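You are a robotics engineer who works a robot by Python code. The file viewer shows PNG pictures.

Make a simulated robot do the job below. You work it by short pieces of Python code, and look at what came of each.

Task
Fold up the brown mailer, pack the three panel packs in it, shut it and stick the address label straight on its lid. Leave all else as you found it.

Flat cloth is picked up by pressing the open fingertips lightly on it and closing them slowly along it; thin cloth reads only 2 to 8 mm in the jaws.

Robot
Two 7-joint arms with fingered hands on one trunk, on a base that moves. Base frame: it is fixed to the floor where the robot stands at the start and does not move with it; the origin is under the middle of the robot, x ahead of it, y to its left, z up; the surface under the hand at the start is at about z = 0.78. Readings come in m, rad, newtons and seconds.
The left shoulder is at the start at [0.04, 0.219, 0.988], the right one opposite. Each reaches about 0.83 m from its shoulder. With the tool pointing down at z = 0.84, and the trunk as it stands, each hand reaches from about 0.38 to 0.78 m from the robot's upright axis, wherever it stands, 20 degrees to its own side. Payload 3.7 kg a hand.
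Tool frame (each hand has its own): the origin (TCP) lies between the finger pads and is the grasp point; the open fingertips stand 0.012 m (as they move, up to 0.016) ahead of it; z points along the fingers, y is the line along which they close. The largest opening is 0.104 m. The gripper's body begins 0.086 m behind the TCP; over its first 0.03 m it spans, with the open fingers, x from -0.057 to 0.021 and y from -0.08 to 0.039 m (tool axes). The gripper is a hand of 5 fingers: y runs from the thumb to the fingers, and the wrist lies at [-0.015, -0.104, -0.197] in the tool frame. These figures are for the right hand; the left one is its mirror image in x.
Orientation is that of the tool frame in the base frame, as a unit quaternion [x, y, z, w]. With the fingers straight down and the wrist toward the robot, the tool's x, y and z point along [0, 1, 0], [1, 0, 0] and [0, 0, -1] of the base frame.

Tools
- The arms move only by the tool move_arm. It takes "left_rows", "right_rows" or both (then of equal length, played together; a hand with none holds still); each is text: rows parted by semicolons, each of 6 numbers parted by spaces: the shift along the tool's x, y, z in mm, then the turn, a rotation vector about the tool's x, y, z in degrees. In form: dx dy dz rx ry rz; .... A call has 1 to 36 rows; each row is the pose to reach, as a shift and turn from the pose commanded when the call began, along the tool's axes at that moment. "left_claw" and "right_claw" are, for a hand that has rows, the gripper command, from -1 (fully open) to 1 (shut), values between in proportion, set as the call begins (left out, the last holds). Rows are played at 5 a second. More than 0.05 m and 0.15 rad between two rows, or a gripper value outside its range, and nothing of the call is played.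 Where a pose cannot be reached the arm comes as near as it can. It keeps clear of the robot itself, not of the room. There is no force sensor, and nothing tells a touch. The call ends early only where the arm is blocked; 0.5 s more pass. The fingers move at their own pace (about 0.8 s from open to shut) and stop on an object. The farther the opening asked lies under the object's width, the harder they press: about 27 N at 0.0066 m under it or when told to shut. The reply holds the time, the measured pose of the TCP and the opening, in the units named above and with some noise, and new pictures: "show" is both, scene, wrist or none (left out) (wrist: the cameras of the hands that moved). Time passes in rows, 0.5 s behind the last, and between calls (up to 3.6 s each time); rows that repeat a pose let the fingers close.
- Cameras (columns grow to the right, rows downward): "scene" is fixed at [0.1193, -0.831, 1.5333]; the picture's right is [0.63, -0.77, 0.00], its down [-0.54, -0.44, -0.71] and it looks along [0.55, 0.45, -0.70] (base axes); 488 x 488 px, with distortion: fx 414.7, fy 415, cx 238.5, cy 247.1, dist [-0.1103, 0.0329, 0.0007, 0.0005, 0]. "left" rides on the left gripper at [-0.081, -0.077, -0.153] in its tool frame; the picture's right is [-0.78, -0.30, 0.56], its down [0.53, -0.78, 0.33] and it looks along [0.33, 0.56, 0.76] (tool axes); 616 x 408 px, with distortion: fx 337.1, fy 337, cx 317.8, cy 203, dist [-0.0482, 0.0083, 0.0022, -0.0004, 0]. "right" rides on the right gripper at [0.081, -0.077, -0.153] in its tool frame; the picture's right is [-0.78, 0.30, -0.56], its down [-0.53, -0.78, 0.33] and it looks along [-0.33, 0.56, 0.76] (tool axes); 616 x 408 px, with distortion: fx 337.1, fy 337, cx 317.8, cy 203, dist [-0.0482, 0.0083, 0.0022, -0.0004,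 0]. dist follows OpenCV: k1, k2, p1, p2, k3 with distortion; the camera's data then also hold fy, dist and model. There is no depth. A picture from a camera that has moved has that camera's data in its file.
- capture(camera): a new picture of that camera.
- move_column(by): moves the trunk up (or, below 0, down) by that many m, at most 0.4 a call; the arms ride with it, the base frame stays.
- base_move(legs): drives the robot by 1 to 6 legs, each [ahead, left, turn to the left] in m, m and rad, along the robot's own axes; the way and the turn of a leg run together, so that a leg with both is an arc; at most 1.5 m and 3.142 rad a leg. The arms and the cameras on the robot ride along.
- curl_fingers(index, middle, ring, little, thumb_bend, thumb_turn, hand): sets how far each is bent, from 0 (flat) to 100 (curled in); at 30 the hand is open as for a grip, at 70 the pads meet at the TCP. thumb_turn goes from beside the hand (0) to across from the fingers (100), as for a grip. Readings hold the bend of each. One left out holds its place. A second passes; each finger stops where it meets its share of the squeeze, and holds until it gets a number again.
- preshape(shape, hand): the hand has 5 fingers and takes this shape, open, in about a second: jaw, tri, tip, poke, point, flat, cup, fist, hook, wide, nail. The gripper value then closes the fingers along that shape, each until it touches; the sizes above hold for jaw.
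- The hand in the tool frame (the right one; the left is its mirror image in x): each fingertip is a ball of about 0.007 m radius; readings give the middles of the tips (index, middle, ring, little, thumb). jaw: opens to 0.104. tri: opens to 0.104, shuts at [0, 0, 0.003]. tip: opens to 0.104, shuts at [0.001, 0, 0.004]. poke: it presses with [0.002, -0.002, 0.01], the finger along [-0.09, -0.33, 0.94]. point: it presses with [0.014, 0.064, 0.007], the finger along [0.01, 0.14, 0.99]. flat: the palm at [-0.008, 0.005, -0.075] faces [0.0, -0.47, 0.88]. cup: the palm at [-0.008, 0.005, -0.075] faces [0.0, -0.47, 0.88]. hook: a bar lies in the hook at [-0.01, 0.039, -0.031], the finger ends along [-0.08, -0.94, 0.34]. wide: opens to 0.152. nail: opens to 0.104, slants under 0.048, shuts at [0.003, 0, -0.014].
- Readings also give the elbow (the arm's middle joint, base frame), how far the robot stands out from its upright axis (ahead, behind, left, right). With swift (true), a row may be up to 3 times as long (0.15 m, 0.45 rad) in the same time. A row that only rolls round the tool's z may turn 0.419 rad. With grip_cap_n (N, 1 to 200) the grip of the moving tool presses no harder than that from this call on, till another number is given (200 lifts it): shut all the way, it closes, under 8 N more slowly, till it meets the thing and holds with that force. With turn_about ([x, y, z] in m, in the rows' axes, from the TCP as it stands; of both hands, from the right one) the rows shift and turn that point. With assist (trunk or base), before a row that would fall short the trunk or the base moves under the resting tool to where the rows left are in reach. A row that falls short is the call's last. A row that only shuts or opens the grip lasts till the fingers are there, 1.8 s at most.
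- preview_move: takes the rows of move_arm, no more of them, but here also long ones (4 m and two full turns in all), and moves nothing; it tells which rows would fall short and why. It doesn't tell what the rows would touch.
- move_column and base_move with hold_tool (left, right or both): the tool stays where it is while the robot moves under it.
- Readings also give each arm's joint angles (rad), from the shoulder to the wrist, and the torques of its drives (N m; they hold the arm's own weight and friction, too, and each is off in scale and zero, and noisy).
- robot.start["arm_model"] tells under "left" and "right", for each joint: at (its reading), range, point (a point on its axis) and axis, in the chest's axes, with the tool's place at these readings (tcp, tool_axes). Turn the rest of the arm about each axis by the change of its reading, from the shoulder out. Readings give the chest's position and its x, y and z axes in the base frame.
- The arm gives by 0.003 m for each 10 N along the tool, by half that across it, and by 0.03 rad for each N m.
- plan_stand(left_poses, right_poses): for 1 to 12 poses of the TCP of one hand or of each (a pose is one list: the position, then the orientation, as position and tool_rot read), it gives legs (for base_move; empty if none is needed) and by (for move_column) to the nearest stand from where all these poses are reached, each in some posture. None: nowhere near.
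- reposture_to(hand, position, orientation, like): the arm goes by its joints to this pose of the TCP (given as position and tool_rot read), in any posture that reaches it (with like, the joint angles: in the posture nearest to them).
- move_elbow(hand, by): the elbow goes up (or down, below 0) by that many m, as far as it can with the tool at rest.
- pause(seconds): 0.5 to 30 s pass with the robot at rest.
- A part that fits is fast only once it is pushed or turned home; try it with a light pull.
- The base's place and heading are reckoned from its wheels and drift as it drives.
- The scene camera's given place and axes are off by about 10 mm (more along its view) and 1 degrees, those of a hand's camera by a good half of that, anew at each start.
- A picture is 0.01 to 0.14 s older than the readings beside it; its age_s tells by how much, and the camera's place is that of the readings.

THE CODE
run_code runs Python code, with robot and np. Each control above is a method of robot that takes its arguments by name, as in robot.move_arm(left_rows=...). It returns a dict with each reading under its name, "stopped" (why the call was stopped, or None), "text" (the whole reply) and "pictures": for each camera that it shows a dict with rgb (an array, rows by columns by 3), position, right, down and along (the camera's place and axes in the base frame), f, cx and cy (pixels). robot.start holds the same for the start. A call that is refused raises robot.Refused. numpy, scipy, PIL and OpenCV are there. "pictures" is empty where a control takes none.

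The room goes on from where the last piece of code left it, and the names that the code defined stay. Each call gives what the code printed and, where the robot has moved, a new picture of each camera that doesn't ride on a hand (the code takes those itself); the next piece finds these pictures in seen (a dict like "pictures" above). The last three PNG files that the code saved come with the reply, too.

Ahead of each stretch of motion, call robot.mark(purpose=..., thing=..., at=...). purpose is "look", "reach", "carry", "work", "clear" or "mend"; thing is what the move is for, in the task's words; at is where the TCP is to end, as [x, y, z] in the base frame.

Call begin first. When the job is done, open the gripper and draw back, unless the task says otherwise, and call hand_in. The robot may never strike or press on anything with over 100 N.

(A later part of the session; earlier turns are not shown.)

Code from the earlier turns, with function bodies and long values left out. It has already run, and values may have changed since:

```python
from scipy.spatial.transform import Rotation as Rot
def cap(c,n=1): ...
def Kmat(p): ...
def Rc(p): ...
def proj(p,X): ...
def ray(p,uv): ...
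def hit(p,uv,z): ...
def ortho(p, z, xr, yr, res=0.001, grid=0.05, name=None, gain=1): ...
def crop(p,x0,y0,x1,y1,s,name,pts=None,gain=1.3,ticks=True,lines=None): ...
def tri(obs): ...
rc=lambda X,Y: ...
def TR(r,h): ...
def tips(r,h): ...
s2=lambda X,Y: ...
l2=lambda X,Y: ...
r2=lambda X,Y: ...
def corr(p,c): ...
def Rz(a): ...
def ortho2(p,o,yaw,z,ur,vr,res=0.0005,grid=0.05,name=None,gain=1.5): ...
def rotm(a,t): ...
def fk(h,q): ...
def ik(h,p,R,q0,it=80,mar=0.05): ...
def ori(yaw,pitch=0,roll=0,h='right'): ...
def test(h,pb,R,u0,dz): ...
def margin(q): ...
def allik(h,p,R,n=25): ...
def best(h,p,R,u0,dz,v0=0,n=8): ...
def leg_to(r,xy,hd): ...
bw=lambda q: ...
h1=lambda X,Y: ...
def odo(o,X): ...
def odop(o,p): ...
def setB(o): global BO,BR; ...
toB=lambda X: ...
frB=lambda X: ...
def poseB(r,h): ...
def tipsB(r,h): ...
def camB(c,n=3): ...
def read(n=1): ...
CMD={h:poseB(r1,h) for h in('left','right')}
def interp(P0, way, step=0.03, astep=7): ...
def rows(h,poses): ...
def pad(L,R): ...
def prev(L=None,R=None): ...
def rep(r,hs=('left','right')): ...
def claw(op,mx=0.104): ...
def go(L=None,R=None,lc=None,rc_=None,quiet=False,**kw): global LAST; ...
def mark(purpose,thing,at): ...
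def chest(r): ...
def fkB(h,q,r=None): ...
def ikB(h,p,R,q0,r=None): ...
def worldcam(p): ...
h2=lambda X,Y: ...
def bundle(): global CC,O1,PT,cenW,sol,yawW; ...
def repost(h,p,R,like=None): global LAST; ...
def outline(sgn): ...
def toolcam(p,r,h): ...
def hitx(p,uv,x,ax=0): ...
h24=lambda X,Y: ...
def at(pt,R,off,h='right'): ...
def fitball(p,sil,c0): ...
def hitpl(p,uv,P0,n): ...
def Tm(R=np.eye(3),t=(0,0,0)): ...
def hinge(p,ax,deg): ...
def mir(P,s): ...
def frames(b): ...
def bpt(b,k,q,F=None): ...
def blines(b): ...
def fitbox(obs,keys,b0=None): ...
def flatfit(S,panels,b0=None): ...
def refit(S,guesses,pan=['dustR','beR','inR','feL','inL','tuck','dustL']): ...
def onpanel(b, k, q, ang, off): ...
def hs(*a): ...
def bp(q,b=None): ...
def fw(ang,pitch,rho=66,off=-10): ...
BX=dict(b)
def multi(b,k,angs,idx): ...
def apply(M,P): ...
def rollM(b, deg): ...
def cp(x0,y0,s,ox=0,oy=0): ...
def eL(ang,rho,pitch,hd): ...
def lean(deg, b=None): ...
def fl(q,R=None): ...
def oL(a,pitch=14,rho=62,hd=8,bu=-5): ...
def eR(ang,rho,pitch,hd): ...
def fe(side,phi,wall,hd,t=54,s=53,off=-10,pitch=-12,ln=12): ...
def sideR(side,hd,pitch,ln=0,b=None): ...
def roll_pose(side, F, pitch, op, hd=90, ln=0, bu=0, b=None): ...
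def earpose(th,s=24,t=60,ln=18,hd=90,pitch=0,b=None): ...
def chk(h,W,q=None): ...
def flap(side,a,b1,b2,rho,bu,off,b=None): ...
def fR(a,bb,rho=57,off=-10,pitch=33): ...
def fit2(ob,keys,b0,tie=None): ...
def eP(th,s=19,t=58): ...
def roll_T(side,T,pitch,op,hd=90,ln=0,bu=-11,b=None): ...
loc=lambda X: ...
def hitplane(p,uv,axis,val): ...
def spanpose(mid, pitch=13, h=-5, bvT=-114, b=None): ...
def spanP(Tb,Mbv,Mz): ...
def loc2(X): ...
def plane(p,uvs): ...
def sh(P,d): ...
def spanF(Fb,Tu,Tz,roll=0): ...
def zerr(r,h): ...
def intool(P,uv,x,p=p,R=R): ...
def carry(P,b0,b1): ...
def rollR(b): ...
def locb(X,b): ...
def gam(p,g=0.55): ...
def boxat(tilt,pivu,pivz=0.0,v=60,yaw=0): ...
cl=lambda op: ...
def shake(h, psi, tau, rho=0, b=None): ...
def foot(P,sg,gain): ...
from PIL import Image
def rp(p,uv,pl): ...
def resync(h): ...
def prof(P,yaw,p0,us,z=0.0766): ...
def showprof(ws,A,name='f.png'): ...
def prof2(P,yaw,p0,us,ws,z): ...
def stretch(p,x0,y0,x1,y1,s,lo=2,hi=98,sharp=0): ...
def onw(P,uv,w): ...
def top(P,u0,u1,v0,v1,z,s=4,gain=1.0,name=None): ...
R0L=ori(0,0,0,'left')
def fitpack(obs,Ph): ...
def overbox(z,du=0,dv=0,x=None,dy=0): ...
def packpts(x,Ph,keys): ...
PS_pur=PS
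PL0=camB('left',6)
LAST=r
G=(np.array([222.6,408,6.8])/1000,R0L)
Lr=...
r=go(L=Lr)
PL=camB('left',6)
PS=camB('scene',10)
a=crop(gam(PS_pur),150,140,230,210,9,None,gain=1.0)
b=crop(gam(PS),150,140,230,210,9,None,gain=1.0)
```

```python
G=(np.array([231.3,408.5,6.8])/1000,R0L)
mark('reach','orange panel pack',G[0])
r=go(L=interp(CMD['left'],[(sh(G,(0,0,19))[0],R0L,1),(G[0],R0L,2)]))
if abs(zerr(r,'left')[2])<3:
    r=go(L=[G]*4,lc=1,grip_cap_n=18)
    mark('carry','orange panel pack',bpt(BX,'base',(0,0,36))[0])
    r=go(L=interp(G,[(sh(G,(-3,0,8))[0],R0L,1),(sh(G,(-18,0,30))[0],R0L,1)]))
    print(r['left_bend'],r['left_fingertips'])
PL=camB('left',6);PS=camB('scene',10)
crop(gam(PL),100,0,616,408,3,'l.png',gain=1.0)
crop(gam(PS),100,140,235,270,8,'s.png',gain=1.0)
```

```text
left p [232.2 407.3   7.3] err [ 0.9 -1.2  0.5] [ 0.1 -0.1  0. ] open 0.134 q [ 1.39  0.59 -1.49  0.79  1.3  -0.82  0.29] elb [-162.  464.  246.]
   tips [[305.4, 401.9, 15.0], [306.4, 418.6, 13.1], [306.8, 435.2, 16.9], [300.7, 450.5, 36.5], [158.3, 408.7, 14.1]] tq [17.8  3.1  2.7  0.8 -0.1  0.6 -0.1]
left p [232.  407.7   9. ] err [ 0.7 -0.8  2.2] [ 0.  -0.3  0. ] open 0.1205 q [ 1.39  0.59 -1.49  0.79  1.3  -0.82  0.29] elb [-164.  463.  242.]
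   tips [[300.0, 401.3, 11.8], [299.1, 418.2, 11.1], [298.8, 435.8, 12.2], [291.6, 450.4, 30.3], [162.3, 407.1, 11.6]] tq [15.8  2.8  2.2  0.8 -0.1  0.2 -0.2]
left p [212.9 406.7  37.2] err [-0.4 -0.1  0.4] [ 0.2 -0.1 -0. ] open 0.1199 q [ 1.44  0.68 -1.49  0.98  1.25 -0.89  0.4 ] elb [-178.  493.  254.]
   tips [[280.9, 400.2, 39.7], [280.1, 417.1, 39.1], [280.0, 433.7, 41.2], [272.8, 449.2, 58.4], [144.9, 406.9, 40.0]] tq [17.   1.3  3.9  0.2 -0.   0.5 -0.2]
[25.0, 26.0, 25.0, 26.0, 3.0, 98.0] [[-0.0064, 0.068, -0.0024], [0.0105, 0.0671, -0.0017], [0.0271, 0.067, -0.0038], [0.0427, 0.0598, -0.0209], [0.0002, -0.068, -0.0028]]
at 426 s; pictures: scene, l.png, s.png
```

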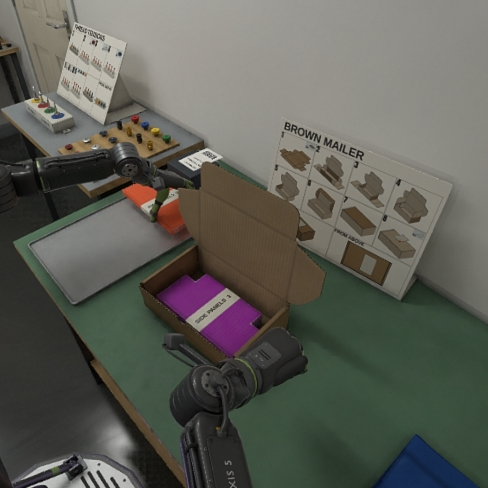

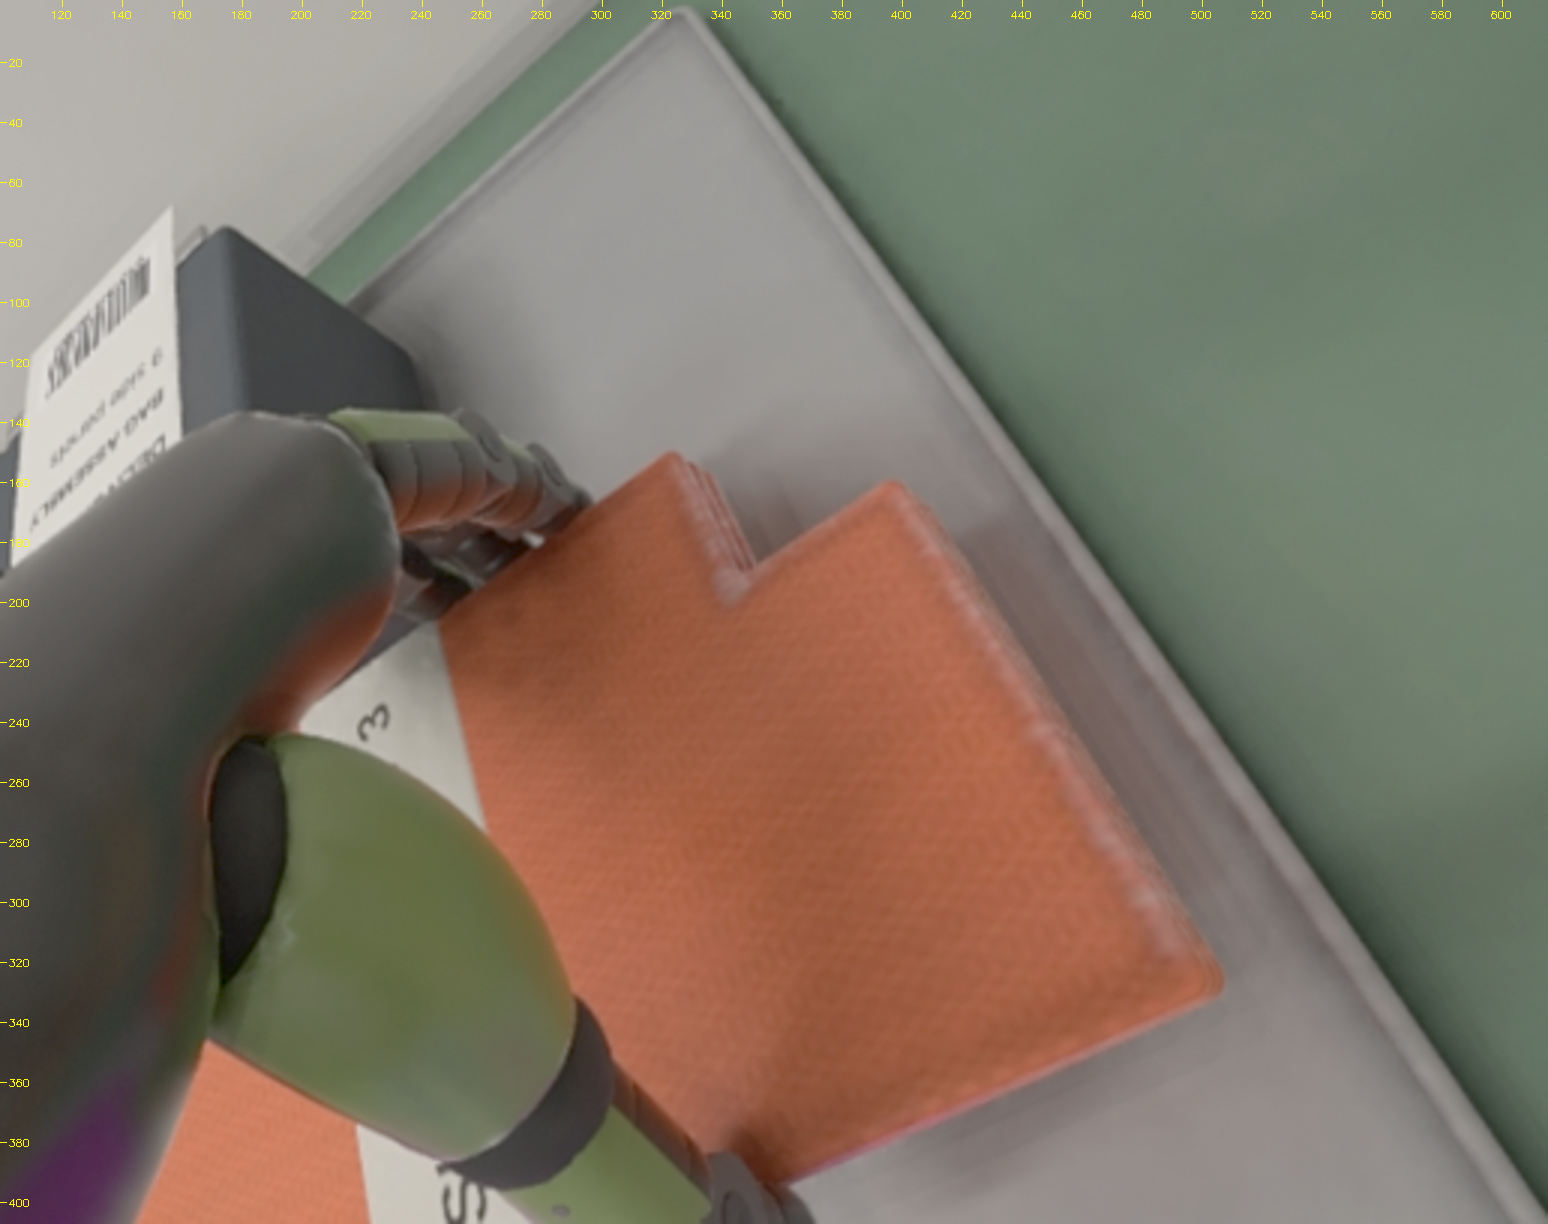

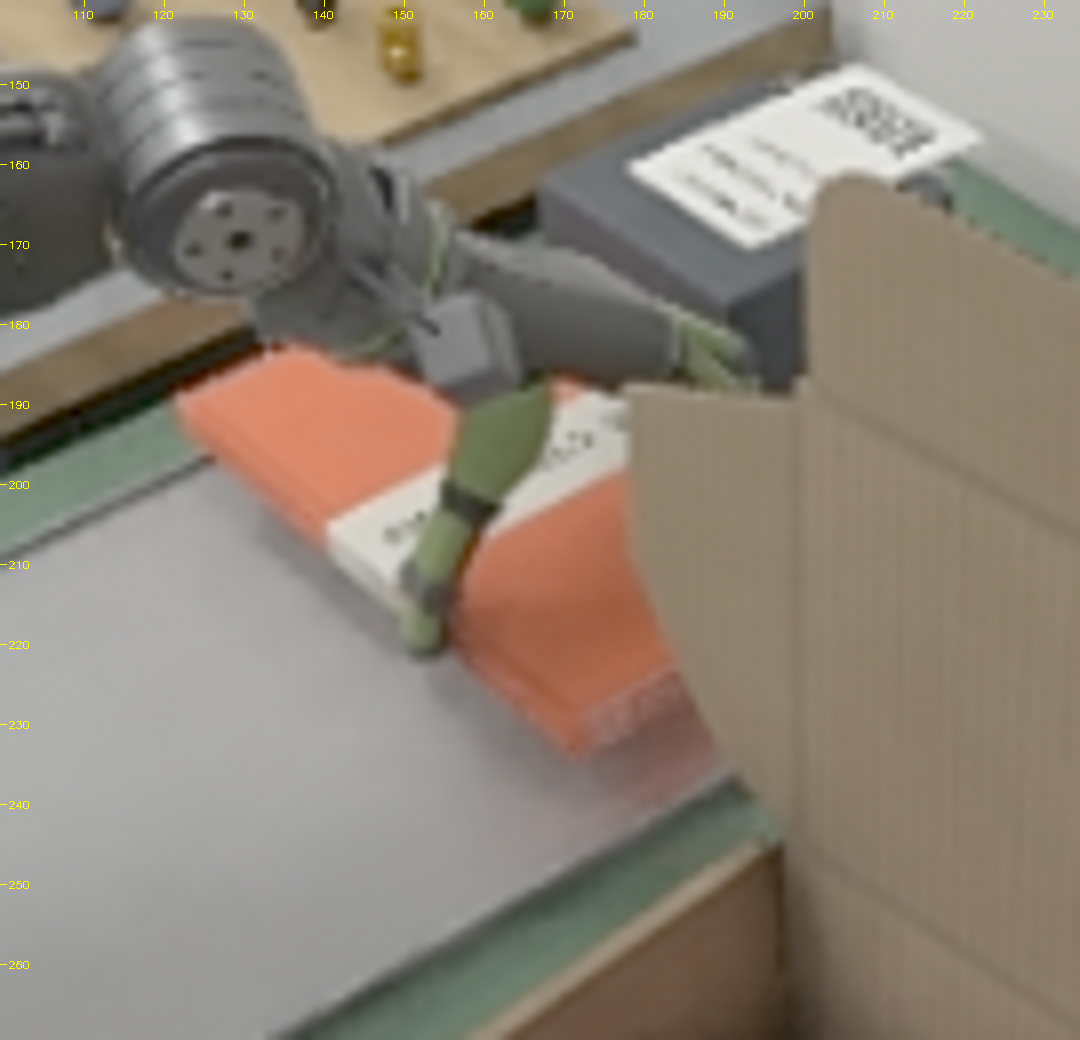

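```python
c=cp(100,0,3); c2=cp(100,140,8)
ob=[(PL,'FR',c(673,450),1),(PL,'NO',c(897,478),1),(PL,'NR',c(1214,985),1),(PL,'bFR',c(437,619),1),(PS,'NL',c2(175,398),.5),(PS,'bNL',c2(328,527),.5),(PS,'NR',c2(575,725),.5)]
xo=fitpack(ob,poseB(LAST,'left'))
c=cp(0,0,3)
o=bpt(BX,'base',(5,0))[0]*1000; BX.update(u=o[0],v=o[1],yaw=5.3); print(BX['u'],BX['v'])
H=overbox(100,-3,0,xo); print(H[0]*1000)
Lr=interp(CMD['left'],[(np.array([150,412,70])/1000,R0L),(np.array([75,400,100])/1000,ori(1,0,0,'left')),(np.array([42,330,115])/1000,ori(2,0,0,'left')),(np.array([36,200,118])/1000,ori(3,0,0,'left')),(sh(H,(-25,60,14))[0],H[1]),(H[0],H[1],2)],0.044)
Rr=interp(CMD['right'],[(np.array([25,-210,135])/1000,ori(0,25,0),5)])
print(len(Lr)); prev(Lr,Rr)
mark('carry','orange panel pack',overbox(37,-3,0,xo)[0])
r=go(L=Lr,R=Rr)
PL=camB('left',6);PS=camB('scene',10);PR=camB('right',6)
crop(gam(PL),0,0,616,408,3,'l.png',gain=1.0,lines=blines(BX))
crop(gam(PS),110,200,310,390,5,'s.png',gain=1.0)
```

```text
offset [-0.7 50.7  9.4] rot [1.3 1.4 1.5] res [ 0.2  0.4 -0.8  0.2  0.3 -0.   0.2 -0.9 -0.5  0.4 -0.8 -0.  -0.7  0. ]
81.66705673704685 79.42791172085018
[ 82.784  28.568 100.   ]
14
every row is in reach
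left fingertips at the last pose, as now bent (base frame): [[0.589, -0.482, 0.886], [0.589, -0.464, 0.885], [0.59, -0.449, 0.887], [0.584, -0.432, 0.905], [0.454, -0.466, 0.887]]
right fingertips at the last pose, as now bent (base frame): [[0.403, -0.69, 0.968], [0.4, -0.705, 0.969], [0.393, -0.719, 0.971], [0.389, -0.731, 0.976], [0.442, -0.681, 0.945]]
left p [82.5 30.3 99.9] err [-0.3  1.8 -0.1] [-0.1 -0.3 -0.2] open 0.1198 q [ 1.58  0.1  -1.55  1.42  0.94 -1.47  1.41] elb [-118.  320.  293.]
   tips [[149.9, 28.3, 101.9], [148.0, 45.6, 101.0], [146.8, 62.1, 103.1], [139.4, 76.7, 121.0], [14.3, 25.7, 102.8]] tq [16.1  1.1  4.2 -0.1 -0.8  0.1 -0.2]
right p [  24.4 -212.3  135. ] err [-0.6 -2.3  0. ] [-0.1 -0.1 -0.2] open 0.0 q [ 1.33  1.36 -1.38  2.26  0.52 -0.98  1.21] elb [-357. -438.  275.]
   tips [[-4.9, -207.6, 184.0], [-6.6, -222.0, 184.1], [-11.4, -237.4, 186.6], [-13.9, -249.0, 191.8], [32.5, -192.2, 160.4]] tq [ 8.3  1.5  5.9  0.2 -0.8  0.4  0. ]
at 430 s; pictures: scene, l.png, s.png
```

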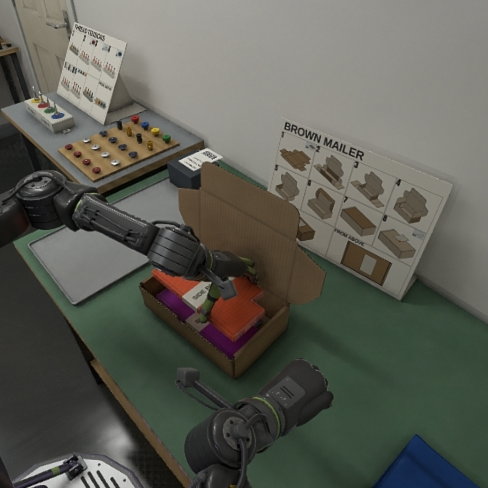

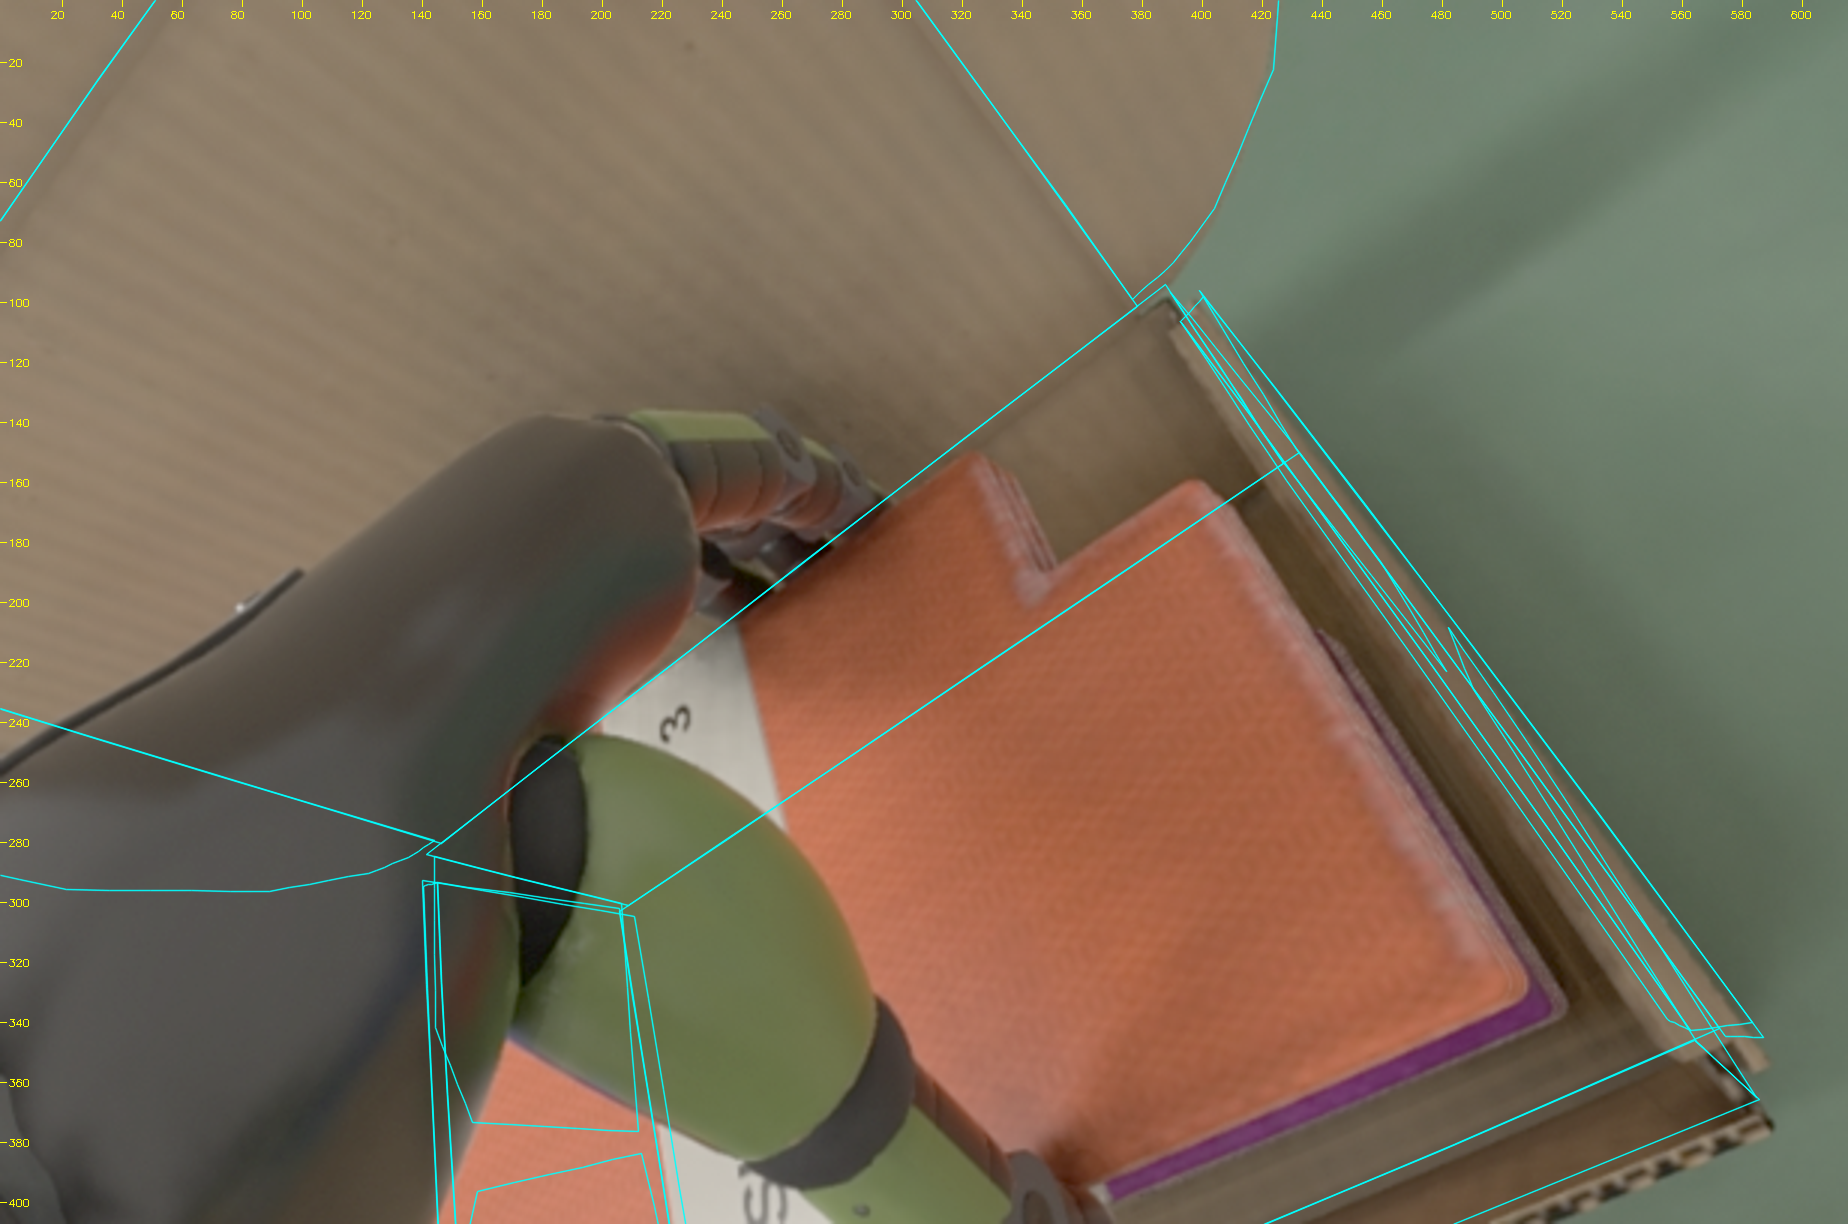

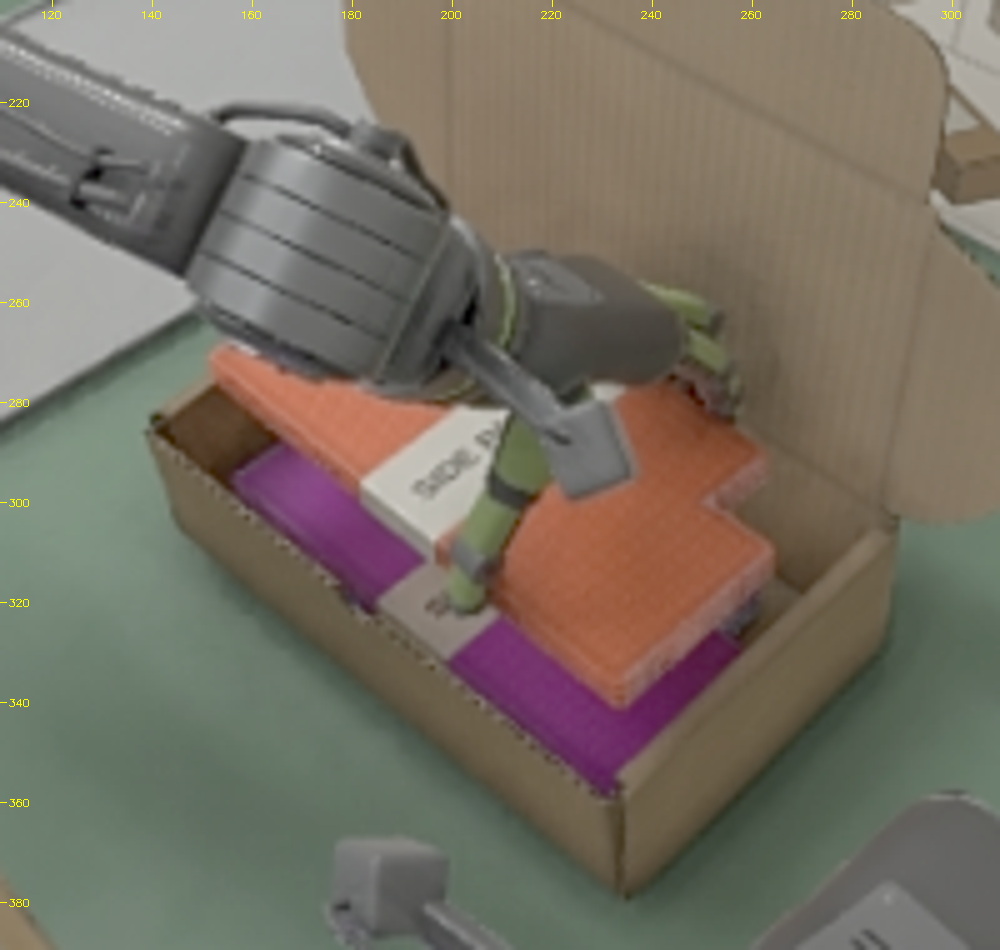

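```python
c=cp(0,0,3)
for n,a,z in [('front top',(1770,1123),75),('front top',(1500,1223),75),('front crease',(1680,1060),-.5),('purple NR',(1570,1013),28),('purple NO',(1322,627),28),('purple near',(1112,1203),28),('right inner top B',(1168,333),77.5),('right inner top F',(1680,1060),77.5),('right outer F',(1768,1065),76.5),('lid crease',(1137,315),75),('lid crease',(1000,420),75)]:
    print(n,locb(hit(PL,[c(*a)],z/1000)[0],BX).round(1))
ob=[(PL,'FR',c(974,450),1),(PL,'NO',c(1197,477),1),(PL,'NR',c(1518,987),1),(PL,'bFR',c(737,620),1),(PL,'bNR',c(890,1290),.01)]
Ph=poseB(LAST,'left')
for k,X in zip(['NR','NO','FR','FL','NOL','NL'],packpts(xo,Ph,['NR','NO','FR','FL','NOL','NL'])): print(k,locb(X,BX).round(1))
print([locb(t,BX).round(1).tolist() for t in tipsB(LAST,'left')])
```

```text
front top [ -90.9 -133.5   75. ]
front top [-90.  -96.5  75. ]
front crease [ -82.7 -129.7   -0.5]
purple NR [ -68.6 -118.2   28. ]
purple NO [  20.8 -119.    28. ]
purple near [-66.1 -18.6  28. ]
right inner top B [  76.1 -128.4   77.5]
right inner top F [ -80.6 -128.7   77.5]
right outer F [ -85.  -137.4   76.5]
lid crease [  88.2 -125.3   75. ]
lid crease [ 88.  -85.9  75. ]
NR [ -65.4 -116.3  107.9]
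NO [  22.9 -116.6  106.1]
FR [ 58.2 -83.9 106.2]
FL [ 58.8  87.1 110. ]
NOL [ 23.7 120.  111.4]
NL [-64.5 120.3 113.2]
[[63.3, -57.2, 101.9], [63.0, -39.8, 101.0], [63.3, -23.2, 103.1], [57.2, -8.0, 121.0], [-72.0, -47.3, 102.8]]
at 430 s; pictures: none, as the robot has not moved
```

```python
o=bpt(BX,'base',(-2,1.5))[0]*1000; BX.update(u=o[0],v=o[1])
D1=sh(H,[0,1,-50]); D2=sh(H,[0,1,-64])
mark('carry','orange panel pack',D2[0])
r=go(L=interp(CMD['left'],[(D1[0],D1[1],2),(D2[0],D2[1],2)]))
mark('clear','orange panel pack',sh(D2,(0,0,60))[0])
r=go(L=[D2,D2,sh(D2,(0,0,6)),sh(D2,(0,0,28)),sh(D2,(-3,0,62))],lc=cl(0.128))
PL=camB('left',6);PS=camB('scene',10)
crop(gam(PL),100,0,616,408,3,'l.png',gain=1.2,lines=blines(BX))
crop(gam(PS),110,150,340,390,5,'s.png',gain=1.0)
```

```text
left p [82.9 29.6 38.6] err [0.2 0.  2.6] [-0.  -0.4 -0. ] open 0.1198 q [ 1.49  0.1  -1.64  1.4   0.85 -1.38  1.47] elb [-117.  313.  264.]
   tips [[150.3, 27.7, 40.8], [148.4, 45.0, 39.9], [147.1, 61.6, 42.0], [139.6, 76.1, 59.9], [14.7, 24.8, 41.3]] tq [14.4 -0.5  3.1 -0.4 -0.6  0.1 -0.2]
left p [78.8 29.3 97.8] err [-0.9  0.  -0.2] [ 0.  -0.3 -0.1] open 0.1273 q [ 1.58  0.11 -1.55  1.43  0.93 -1.48  1.42] elb [-119.  318.  290.]
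   tips [[150.3, 27.6, 102.0], [148.7, 44.9, 101.1], [148.9, 61.4, 105.3], [143.0, 76.3, 126.2], [6.5, 24.5, 102.0]] tq [15.8  0.1  4.1 -0.6 -0.8  0.1 -0.2]
at 433 s; pictures: scene, l.png, s.png
```

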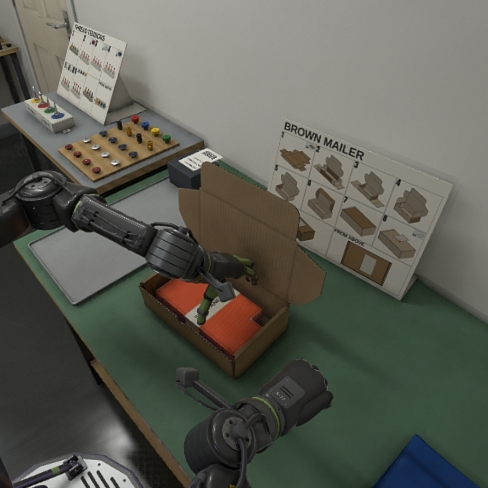

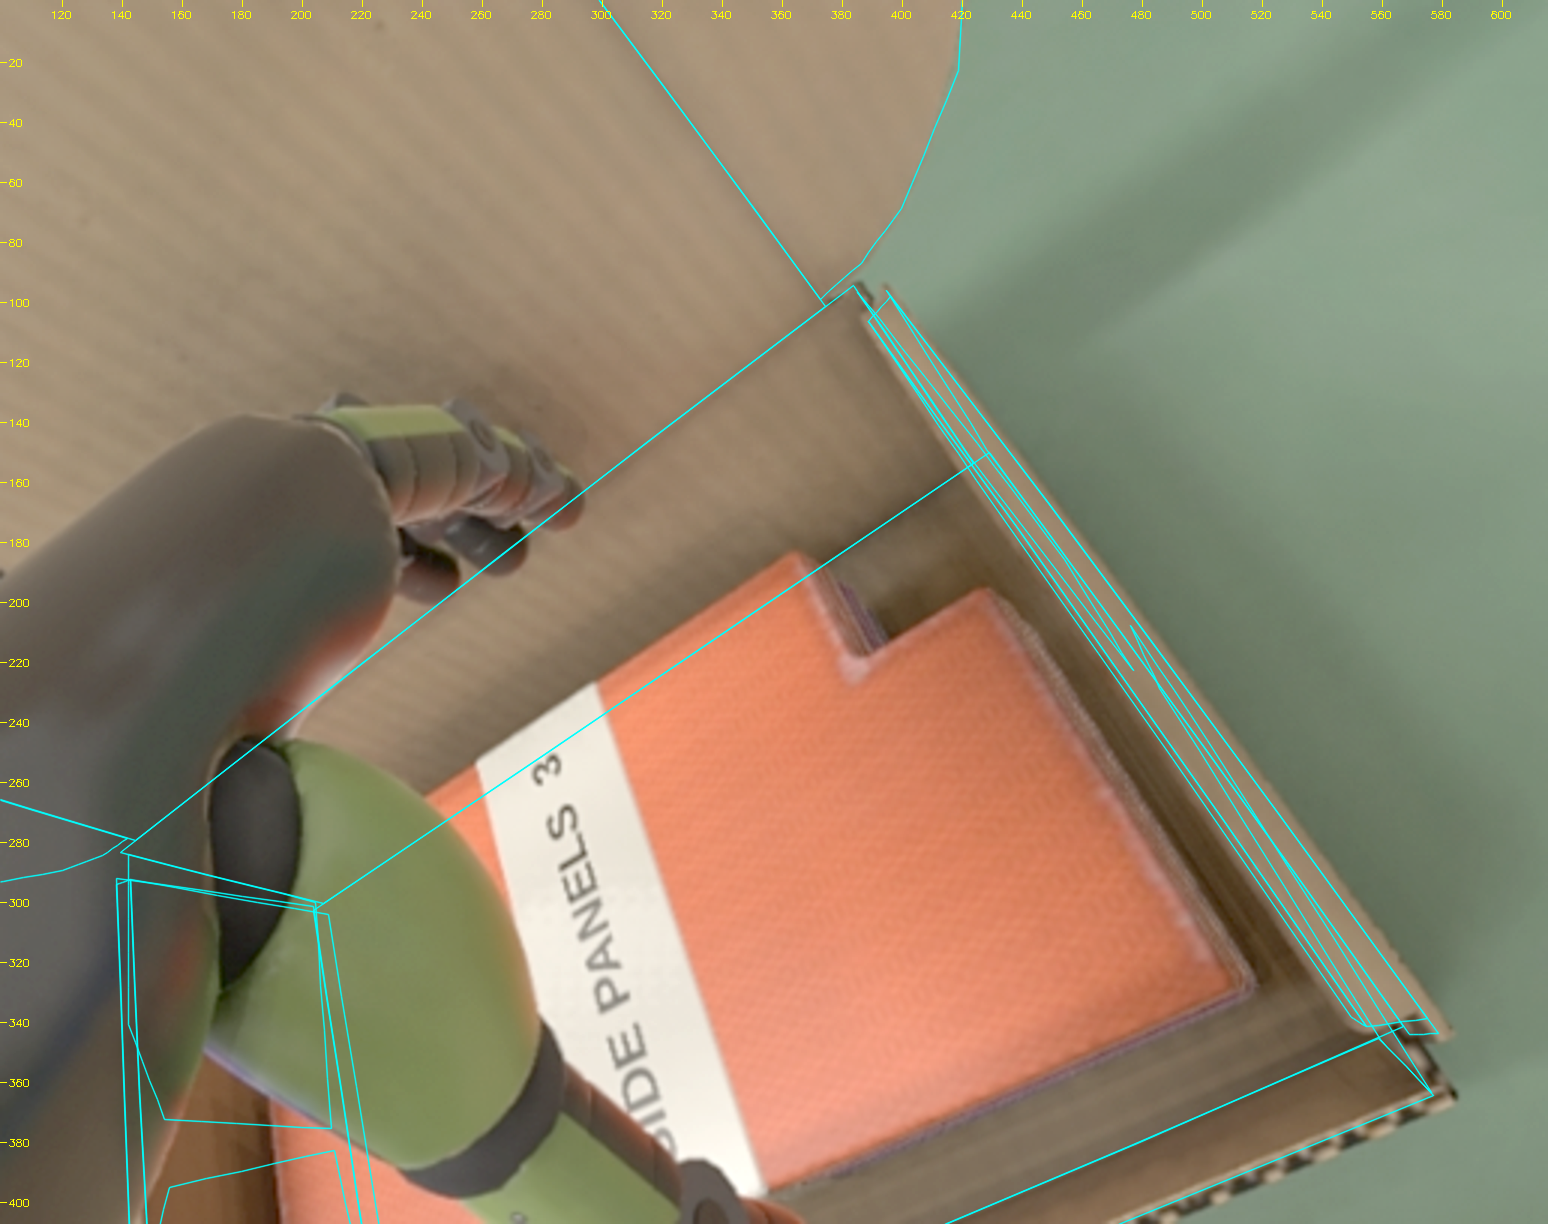

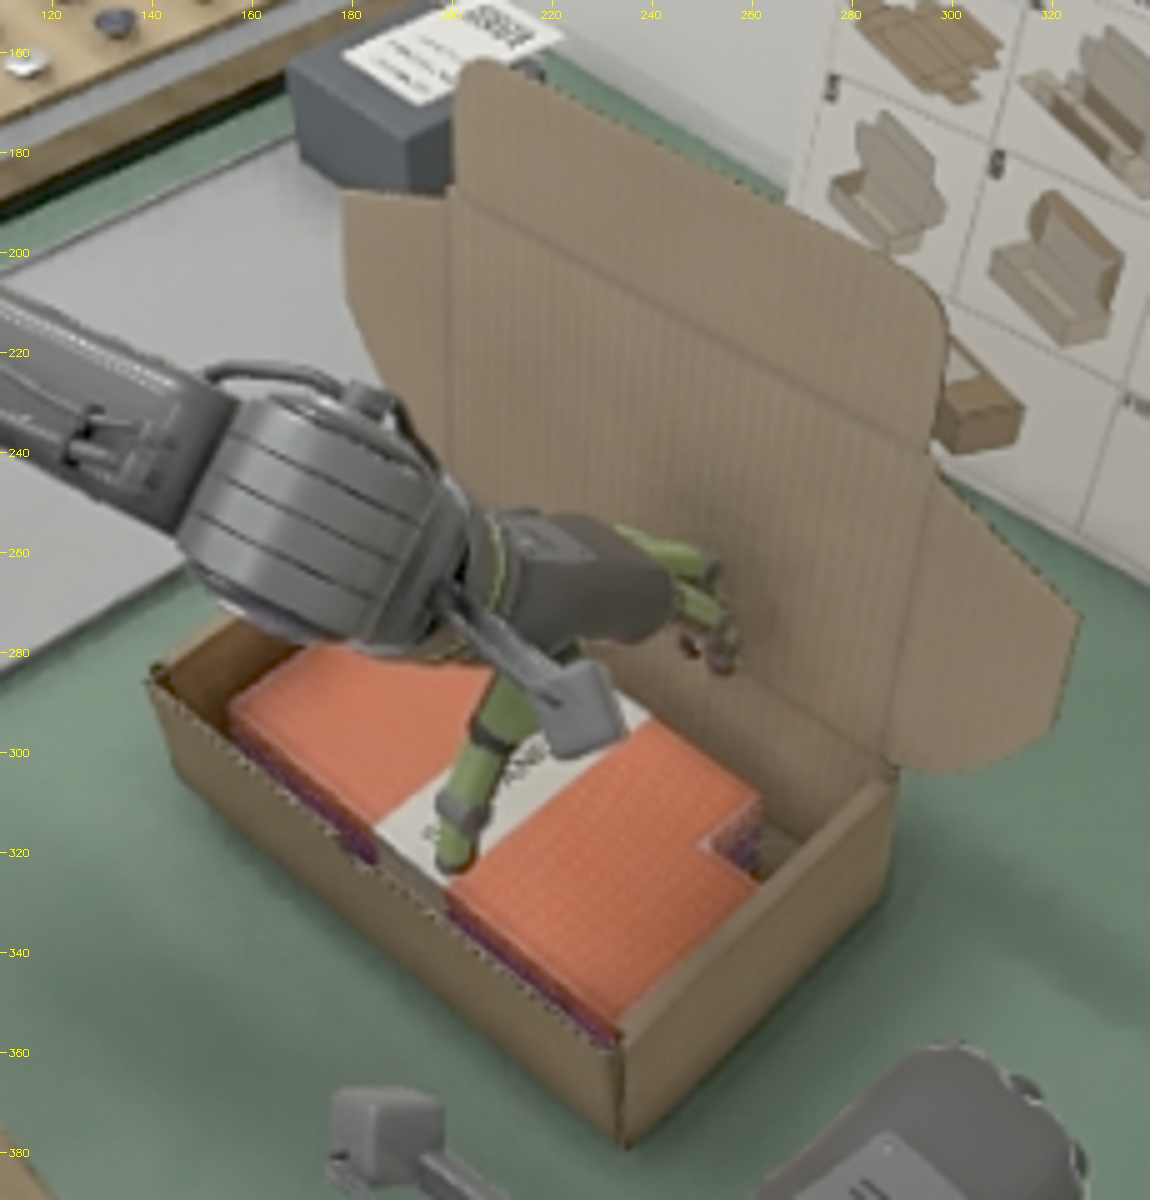

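```python
def hsk(h,psi,tau,b=None):
    b=b or BX; s=1 if h=='right' else -1; p=np.radians(psi)
    z=np.array([np.cos(p),s*np.sin(p),0]); y=np.array([np.sin(p),-s*np.cos(p),0]); x=np.cross(y,z)
    return Rz(np.radians(b['yaw']))@rotm([0,1,0],np.radians(tau))@np.c_[x,y,z]
def lidpt(phi,s,w,n,b=None,back=None):
    b=b or BX; a=np.radians(b['back'] if back is None else back); f=np.radians(phi)
    Hn=np.array([80.5+78*np.cos(a),78*np.sin(a)-1.5])
    q=Hn+s*np.array([-np.cos(f),np.sin(f)])+n*np.array([-np.sin(f),-np.cos(f)])
    return bpt(b,'base',(q[0],w,q[1]))[0]
MID=np.array([-0.011,0.047,0.003])
def flap_pose(h,psi_f,phi,tau,gap=0,back=0,s=110,psi=50):
    sg=-1 if h=='right' else 1; a=np.radians(psi_f); fd=np.array([-np.sin(np.radians(psi)),-np.cos(np.radians(psi))]); pn=np.array([fd[1],-fd[0]]); par=90-psi
    if psi_f<par: q=69.5*np.array([np.cos(a),np.sin(a)])-(9+gap)*pn+(19.5-back)*fd
    else:
        d=50-6*(psi_f-par)/(97-par); q=d*np.array([np.cos(a),np.sin(a)])+(9+gap)*np.array([np.sin(a),-np.cos(a)])-back*fd
    return at(lidpt(phi,s,sg*(126.5+q[0]),q[1]),hsk(h,psi,tau),MID,h)
phi0=180-BX['back']-BX['lid']; print(phi0)
def flapseq(h):
    W=[flap_pose(h,0,phi0,15,gap=10,back=45),flap_pose(h,0,phi0,15,gap=7)]
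    W+=[flap_pose(h,a,phi0-a/97*8,15) for a in (8,20,35,50,65,80,97)]
    W+=[flap_pose(h,97,f,15-(phi0-8-f)*0.3) for f in (80,70,60,52,44)]
    return W
for h in('left','right'):
    W=flapseq(h); print(h)
    b_=best(h,W[0][0],W[0][1],-0.475,0.08,0.087); print(b_)
    chk(h,W,b_[0])
```

```text
97.5
left
(array([ 0.512,  0.138,  0.049,  2.027,  0.285, -1.23 ,  1.562]), np.float64(0.4859394944977793), array([-0.264,  0.352,  0.014]))
[128. 286. 206.] [ 0.48  0.14  0.06  2.03  0.29 -1.2   1.56] e 0.0000 m 0.48 elb [-271.  352.   20.]
[157. 252. 202.] [ 0.54  0.07 -0.01  1.92  0.19 -1.14  1.58] e 0.0000 m 0.47 elb [-254.  328.   28.]
[142. 245. 205.] [ 0.51  0.06 -0.02  1.98  0.17 -1.18  1.59] e 0.0000 m 0.46 elb [-261.  324.   23.]
[126. 240. 206.] [ 0.49  0.05 -0.03  2.05  0.15 -1.21  1.6 ] e 0.0000 m 0.45 elb [-269.  321.   18.]
[108. 230. 208.] [ 0.45  0.03 -0.05  2.12  0.12 -1.25  1.62] e 0.0000 m 0.40 elb [-277.  314.   12.]
[ 96. 220. 208.] [ 0.43  0.01 -0.08  2.16  0.08 -1.27  1.63] e 0.0000 m 0.35 elb [-284.  307.    9.]
[ 87. 209. 208.] [ 0.41 -0.01 -0.11  2.19  0.04 -1.29  1.64] e 0.0000 m 0.32 elb [-289.  300.    6.]
[ 81. 197. 207.] [ 0.4  -0.04 -0.14  2.21 -0.   -1.29  1.65] e 0.0000 m 0.31 elb [-293.  291.    4.]
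[ 79. 183. 206.] [ 0.39 -0.06 -0.17  2.21 -0.05 -1.29  1.67] e 0.0000 m 0.31 elb [-295.  282.    4.]
[ 60. 182. 195.] [ 0.29 -0.05 -0.2   2.27 -0.08 -1.2   1.67] e 0.0000 m 0.25 elb [-325.  285.   -9.]
[ 43. 180. 181.] [ 0.17 -0.04 -0.22  2.3  -0.11 -1.07  1.67] e 0.0000 m 0.21 elb [-360.  289.  -20.]
[ 28. 179. 164.] [ 0.06 -0.02 -0.24  2.32 -0.14 -0.92  1.68] e 0.0000 m 0.20 elb [-397.  294.  -27.]
[ 18. 178. 149.] [-0.03 -0.01 -0.25  2.31 -0.17 -0.78  1.69] e 0.0000 m 0.21 elb [-424.  297.  -29.]
[ 10. 177. 132.] [-0.11 -0.01 -0.25  2.28 -0.2  -0.64  1.71] e 0.0000 m 0.23 elb [-448.  299.  -29.]
right
(array([ 0.817,  0.839, -0.623,  1.78 ,  0.698, -0.709,  2.053]), np.float64(0.7332276324428761), array([-0.264, -0.359,  0.14 ]))
[ 164. -112.  206.] [ 0.81  0.82 -0.63  1.77  0.68 -0.69  2.05] e 0.0002 m 0.74 elb [-267. -357.  145.]
[187. -73. 202.] [ 0.86  0.68 -0.67  1.69  0.58 -0.73  2.06] e 0.0001 m 0.82 elb [-237. -324.  134.]
[171. -70. 205.] [ 0.82  0.7  -0.65  1.77  0.55 -0.77  2.1 ] e 0.0000 m 0.74 elb [-245. -329.  131.]
[155. -68. 206.] [ 0.79  0.73 -0.63  1.84  0.53 -0.8   2.14] e 0.0000 m 0.67 elb [-253. -335.  128.]
[136. -61. 208.] [ 0.76  0.74 -0.62  1.93  0.5  -0.84  2.18] e 0.0000 m 0.59 elb [-261. -338.  124.]
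[121. -53. 208.] [ 0.73  0.74 -0.61  1.99  0.46 -0.88  2.22] e 0.0000 m 0.53 elb [-265. -338.  120.]
[110. -44. 208.] [ 0.72  0.73 -0.61  2.03  0.42 -0.92  2.24] e 0.0000 m 0.48 elb [-266. -335.  115.]
[103. -33. 207.] [ 0.71  0.71 -0.62  2.06  0.39 -0.95  2.26] e 0.0000 m 0.45 elb [-265. -330.  110.]
[ 97. -20. 206.] [ 0.71  0.68 -0.63  2.08  0.35 -0.99  2.28] e 0.0000 m 0.43 elb [-261. -322.  105.]
[ 79. -22. 195.] [ 0.61  0.7  -0.61  2.15  0.25 -0.93  2.32] e 0.0000 m 0.36 elb [-283. -328.   92.]
[ 62. -24. 181.] [ 0.49  0.71 -0.59  2.19  0.13 -0.86  2.35] e 0.0001 m 0.32 elb [-308. -331.   78.]
[ 47. -25. 164.] [ 0.37  0.71 -0.56  2.22 -0.01 -0.77  2.39] e 0.0001 m 0.30 elb [-335. -330.   63.]
[ 37. -26. 149.] [ 0.27  0.69 -0.54  2.21 -0.12 -0.68  2.41] e 0.0000 m 0.30 elb [-357. -325.   50.]
[ 29. -27. 132.] [ 0.17  0.65 -0.5   2.19 -0.24 -0.58  2.43] e 0.0001 m 0.32 elb [-379. -317.   37.]
at 433 s; pictures: none, as the robot has not moved
```

```python
def slerp(Ra,Rb,t): return Rot.from_rotvec(Rot.from_matrix(Rb@Ra.T).as_rotvec()*t).as_matrix()@Ra
def curve(P0,pts,R1,n,ease=None):
    # smooth path through pts (mm) with the turn spread evenly
    from scipy.interpolate import CubicSpline
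    Q=np.array([P0[0]]+[np.array(p)/1000 for p in pts]); d=np.r_[0,np.cumsum(np.linalg.norm(np.diff(Q,axis=0),axis=1))]; d/=d[-1]
    cs=CubicSpline(d,Q,bc_type='natural'); ease=ease or (lambda t:t)
    return [(cs(i/n),slerp(P0[1],R1,ease(i/n))) for i in range(1,n+1)]
WL=flapseq('left'); WR=flapseq('right')
for h,W in(('left',WL),('right',WR)): print(np.degrees(Rot.from_matrix(W[0][1]@CMD[h][1].T).magnitude()))
Lr=curve(CMD['left'],[(55,70,135),(35,170,175),(65,275,200),WL[0][0]*1000],WL[0][1],14)
Rr=curve(CMD['right'],[(95,-175,180),WR[0][0]*1000],WR[0][1],14)
prev(Lr+WL[1:],Rr+WR[1:])
q=chk('left',Lr[1::2]+WL[1::2]); q=chk('right',Rr[1::2]+WR[1::2])
for P in Lr: print([locb(P[0]+P[1]@np.array(t),BX).round(0).tolist() for t in [(-0.006,0.055,0.008),(0.043,0.055,-0.015),(0,-0.05,0.008),(-0.081,-0.077,-0.153)]])
```

```text
93.36070485723582
88.74438786870765
every row is in reach
left fingertips at the last pose, as now bent (base frame): [[0.524, -0.267, 0.921], [0.525, -0.268, 0.904], [0.523, -0.264, 0.887], [0.506, -0.25, 0.873], [0.41, -0.353, 0.918]]
right fingertips at the last pose, as now bent (base frame): [[0.419, -0.556, 0.922], [0.417, -0.556, 0.907], [0.412, -0.557, 0.892], [0.408, -0.561, 0.88], [0.462, -0.545, 0.936]]
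[ 59.  62. 129.] [ 1.57  0.31 -1.49  1.72  0.89 -1.49  1.66] e 0.0001 m 0.52 elb [-125.  381.  290.]
[ 44. 101. 152.] [ 1.53  0.51 -1.42  1.95  0.83 -1.47  1.86] e 0.0001 m 0.54 elb [-146.  441.  281.]
[ 36. 147. 169.] [ 1.47  0.72 -1.35  2.13  0.75 -1.39  2.03] e 0.0001 m 0.38 elb [-182.  499.  266.]
[ 35. 201. 182.] [ 1.37  0.95 -1.28  2.25  0.67 -1.25  2.17] e 0.0002 m 0.27 elb [-234.  551.  254.]
[ 46. 251. 194.] [ 1.26  1.13 -1.21  2.27  0.58 -1.05  2.34] e 0.0001 m 0.25 elb [-285.  584.  248.]
[ 77. 280. 202.] [ 1.15  1.16 -1.16  2.19  0.43 -0.91  2.56] e 0.0001 m 0.32 elb [-299.  590.  238.]
[128. 286. 206.] [ 1.07  1.04 -1.11  2.03  0.25 -0.86  2.8 ] e 0.0001 m 0.20 elb [-274.  571.  213.]
[157. 252. 202.] [ 1.1   0.89 -1.13  1.92  0.22 -0.9   2.77] e 0.0001 m 0.23 elb [-238.  541.  201.]
[126. 240. 206.] [ 1.09  0.92 -1.12  2.05  0.2  -1.    2.81] e 0.0000 m 0.19 elb [-245.  546.  200.]
[ 96. 220. 208.] [ 1.07  0.9  -1.13  2.16  0.16 -1.12  2.84] e 0.0000 m 0.16 elb [-243.  543.  195.]
[ 81. 197. 207.] [ 1.07  0.84 -1.14  2.21  0.12 -1.22  2.86] e 0.0000 m 0.14 elb [-232.  530.  187.]
[ 60. 182. 195.] [ 1.    0.81 -1.18  2.27 -0.03 -1.27  2.9 ] e 0.0000 m 0.10 elb [-233.  523.  171.]
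[ 28. 179. 164.] [ 0.8   0.82 -1.2   2.32 -0.36 -1.25  2.95] e 0.0000 m 0.05 elb [-263.  524.  132.]
[ 10. 177. 132.] [ 0.53  0.77 -1.1   2.28 -0.64 -1.15  2.95] e 0.0000 m 0.05 elb [-304.  515.   87.]
[  46. -201.  150.] [ 1.34  1.33 -1.35  2.16  0.65 -0.89  1.31] e 0.0000 m 0.35 elb [-347. -436.  272.]
[  67. -191.  164.] [ 1.34  1.3  -1.31  2.07  0.73 -0.81  1.43] e 0.0000 m 0.44 elb [-338. -432.  270.]
[  88. -180.  176.] [ 1.32  1.26 -1.28  2.    0.79 -0.73  1.57] e 0.0001 m 0.52 elb [-326. -428.  266.]
[ 107. -166.  186.] [ 1.29  1.21 -1.25  1.93  0.8  -0.66  1.74] e 0.0001 m 0.59 elb [-313. -422.  258.]
[ 127. -149.  194.] [ 1.24  1.15 -1.21  1.87  0.77 -0.61  1.94] e 0.0002 m 0.64 elb [-298. -414.  247.]
[ 146. -131.  200.] [ 1.16  1.07 -1.14  1.82  0.69 -0.56  2.16] e 0.0002 m 0.69 elb [-282. -402.  230.]
[ 164. -112.  206.] [ 1.08  0.98 -1.05  1.77  0.59 -0.54  2.39] e 0.0002 m 0.61 elb [-266. -386.  206.]
[187. -73. 202.] [ 1.09  0.83 -1.05  1.69  0.51 -0.6   2.4 ] e 0.0001 m 0.60 elb [-234. -356.  194.]
[155. -68. 206.] [ 1.05  0.89 -1.02  1.84  0.46 -0.68  2.48] e 0.0000 m 0.53 elb [-250. -368.  191.]
[121. -53. 208.] [ 1.    0.91 -0.99  1.99  0.39 -0.77  2.55] e 0.0000 m 0.45 elb [-260. -374.  186.]
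[103. -33. 207.] [ 0.97  0.89 -0.98  2.06  0.33 -0.86  2.6 ] e 0.0000 m 0.41 elb [-257. -369.  178.]
[ 79. -22. 195.] [ 0.87  0.89 -0.97  2.15  0.16 -0.87  2.67] e 0.0000 m 0.33 elb [-269. -368.  160.]
[ 47. -25. 164.] [ 0.64  0.91 -0.93  2.21 -0.19 -0.8   2.81] e 0.0000 m 0.19 elb [-306. -374.  130.]
[ 29. -27. 132.] [ 0.44  0.89 -0.88  2.19 -0.51 -0.7   2.95] e 0.0000 m 0.05 elb [-338. -369.  102.]
[[41.0, -39.0, 108.0], [40.0, 12.0, 126.0], [-64.0, -37.0, 105.0], [-93.0, -102.0, 273.0]]
[[33.0, -19.0, 125.0], [28.0, 33.0, 137.0], [-72.0, -23.0, 119.0], [-101.0, -72.0, 292.0]]
[[27.0, 2.0, 139.0], [19.0, 55.0, 146.0], [-78.0, -7.0, 132.0], [-109.0, -41.0, 308.0]]
[[22.0, 26.0, 151.0], [11.0, 79.0, 152.0], [-81.0, 10.0, 142.0], [-116.0, -8.0, 320.0]]
[[20.0, 51.0, 160.0], [6.0, 104.0, 156.0], [-83.0, 29.0, 151.0], [-121.0, 27.0, 330.0]]
[[18.0, 79.0, 169.0], [2.0, 129.0, 159.0], [-82.0, 50.0, 160.0], [-125.0, 64.0, 337.0]]
[[19.0, 108.0, 176.0], [0.0, 156.0, 161.0], [-80.0, 73.0, 168.0], [-128.0, 102.0, 341.0]]
[[21.0, 138.0, 182.0], [0.0, 183.0, 162.0], [-76.0, 97.0, 176.0], [-129.0, 141.0, 345.0]]
[[26.0, 167.0, 188.0], [3.0, 209.0, 163.0], [-69.0, 121.0, 184.0], [-129.0, 178.0, 346.0]]
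[[34.0, 193.0, 193.0], [10.0, 231.0, 163.0], [-58.0, 141.0, 192.0], [-125.0, 211.0, 346.0]]
[[47.0, 212.0, 196.0], [22.0, 246.0, 163.0], [-42.0, 156.0, 198.0], [-116.0, 237.0, 344.0]]
[[66.0, 224.0, 199.0], [39.0, 253.0, 161.0], [-20.0, 163.0, 204.0], [-103.0, 254.0, 339.0]]
[[89.0, 228.0, 199.0], [62.0, 252.0, 159.0], [6.0, 164.0, 210.0], [-85.0, 263.0, 333.0]]
[[114.0, 229.0, 199.0], [87.0, 247.0, 156.0], [35.0, 162.0, 214.0], [-64.0, 268.0, 325.0]]
at 433 s; pictures: scene
```

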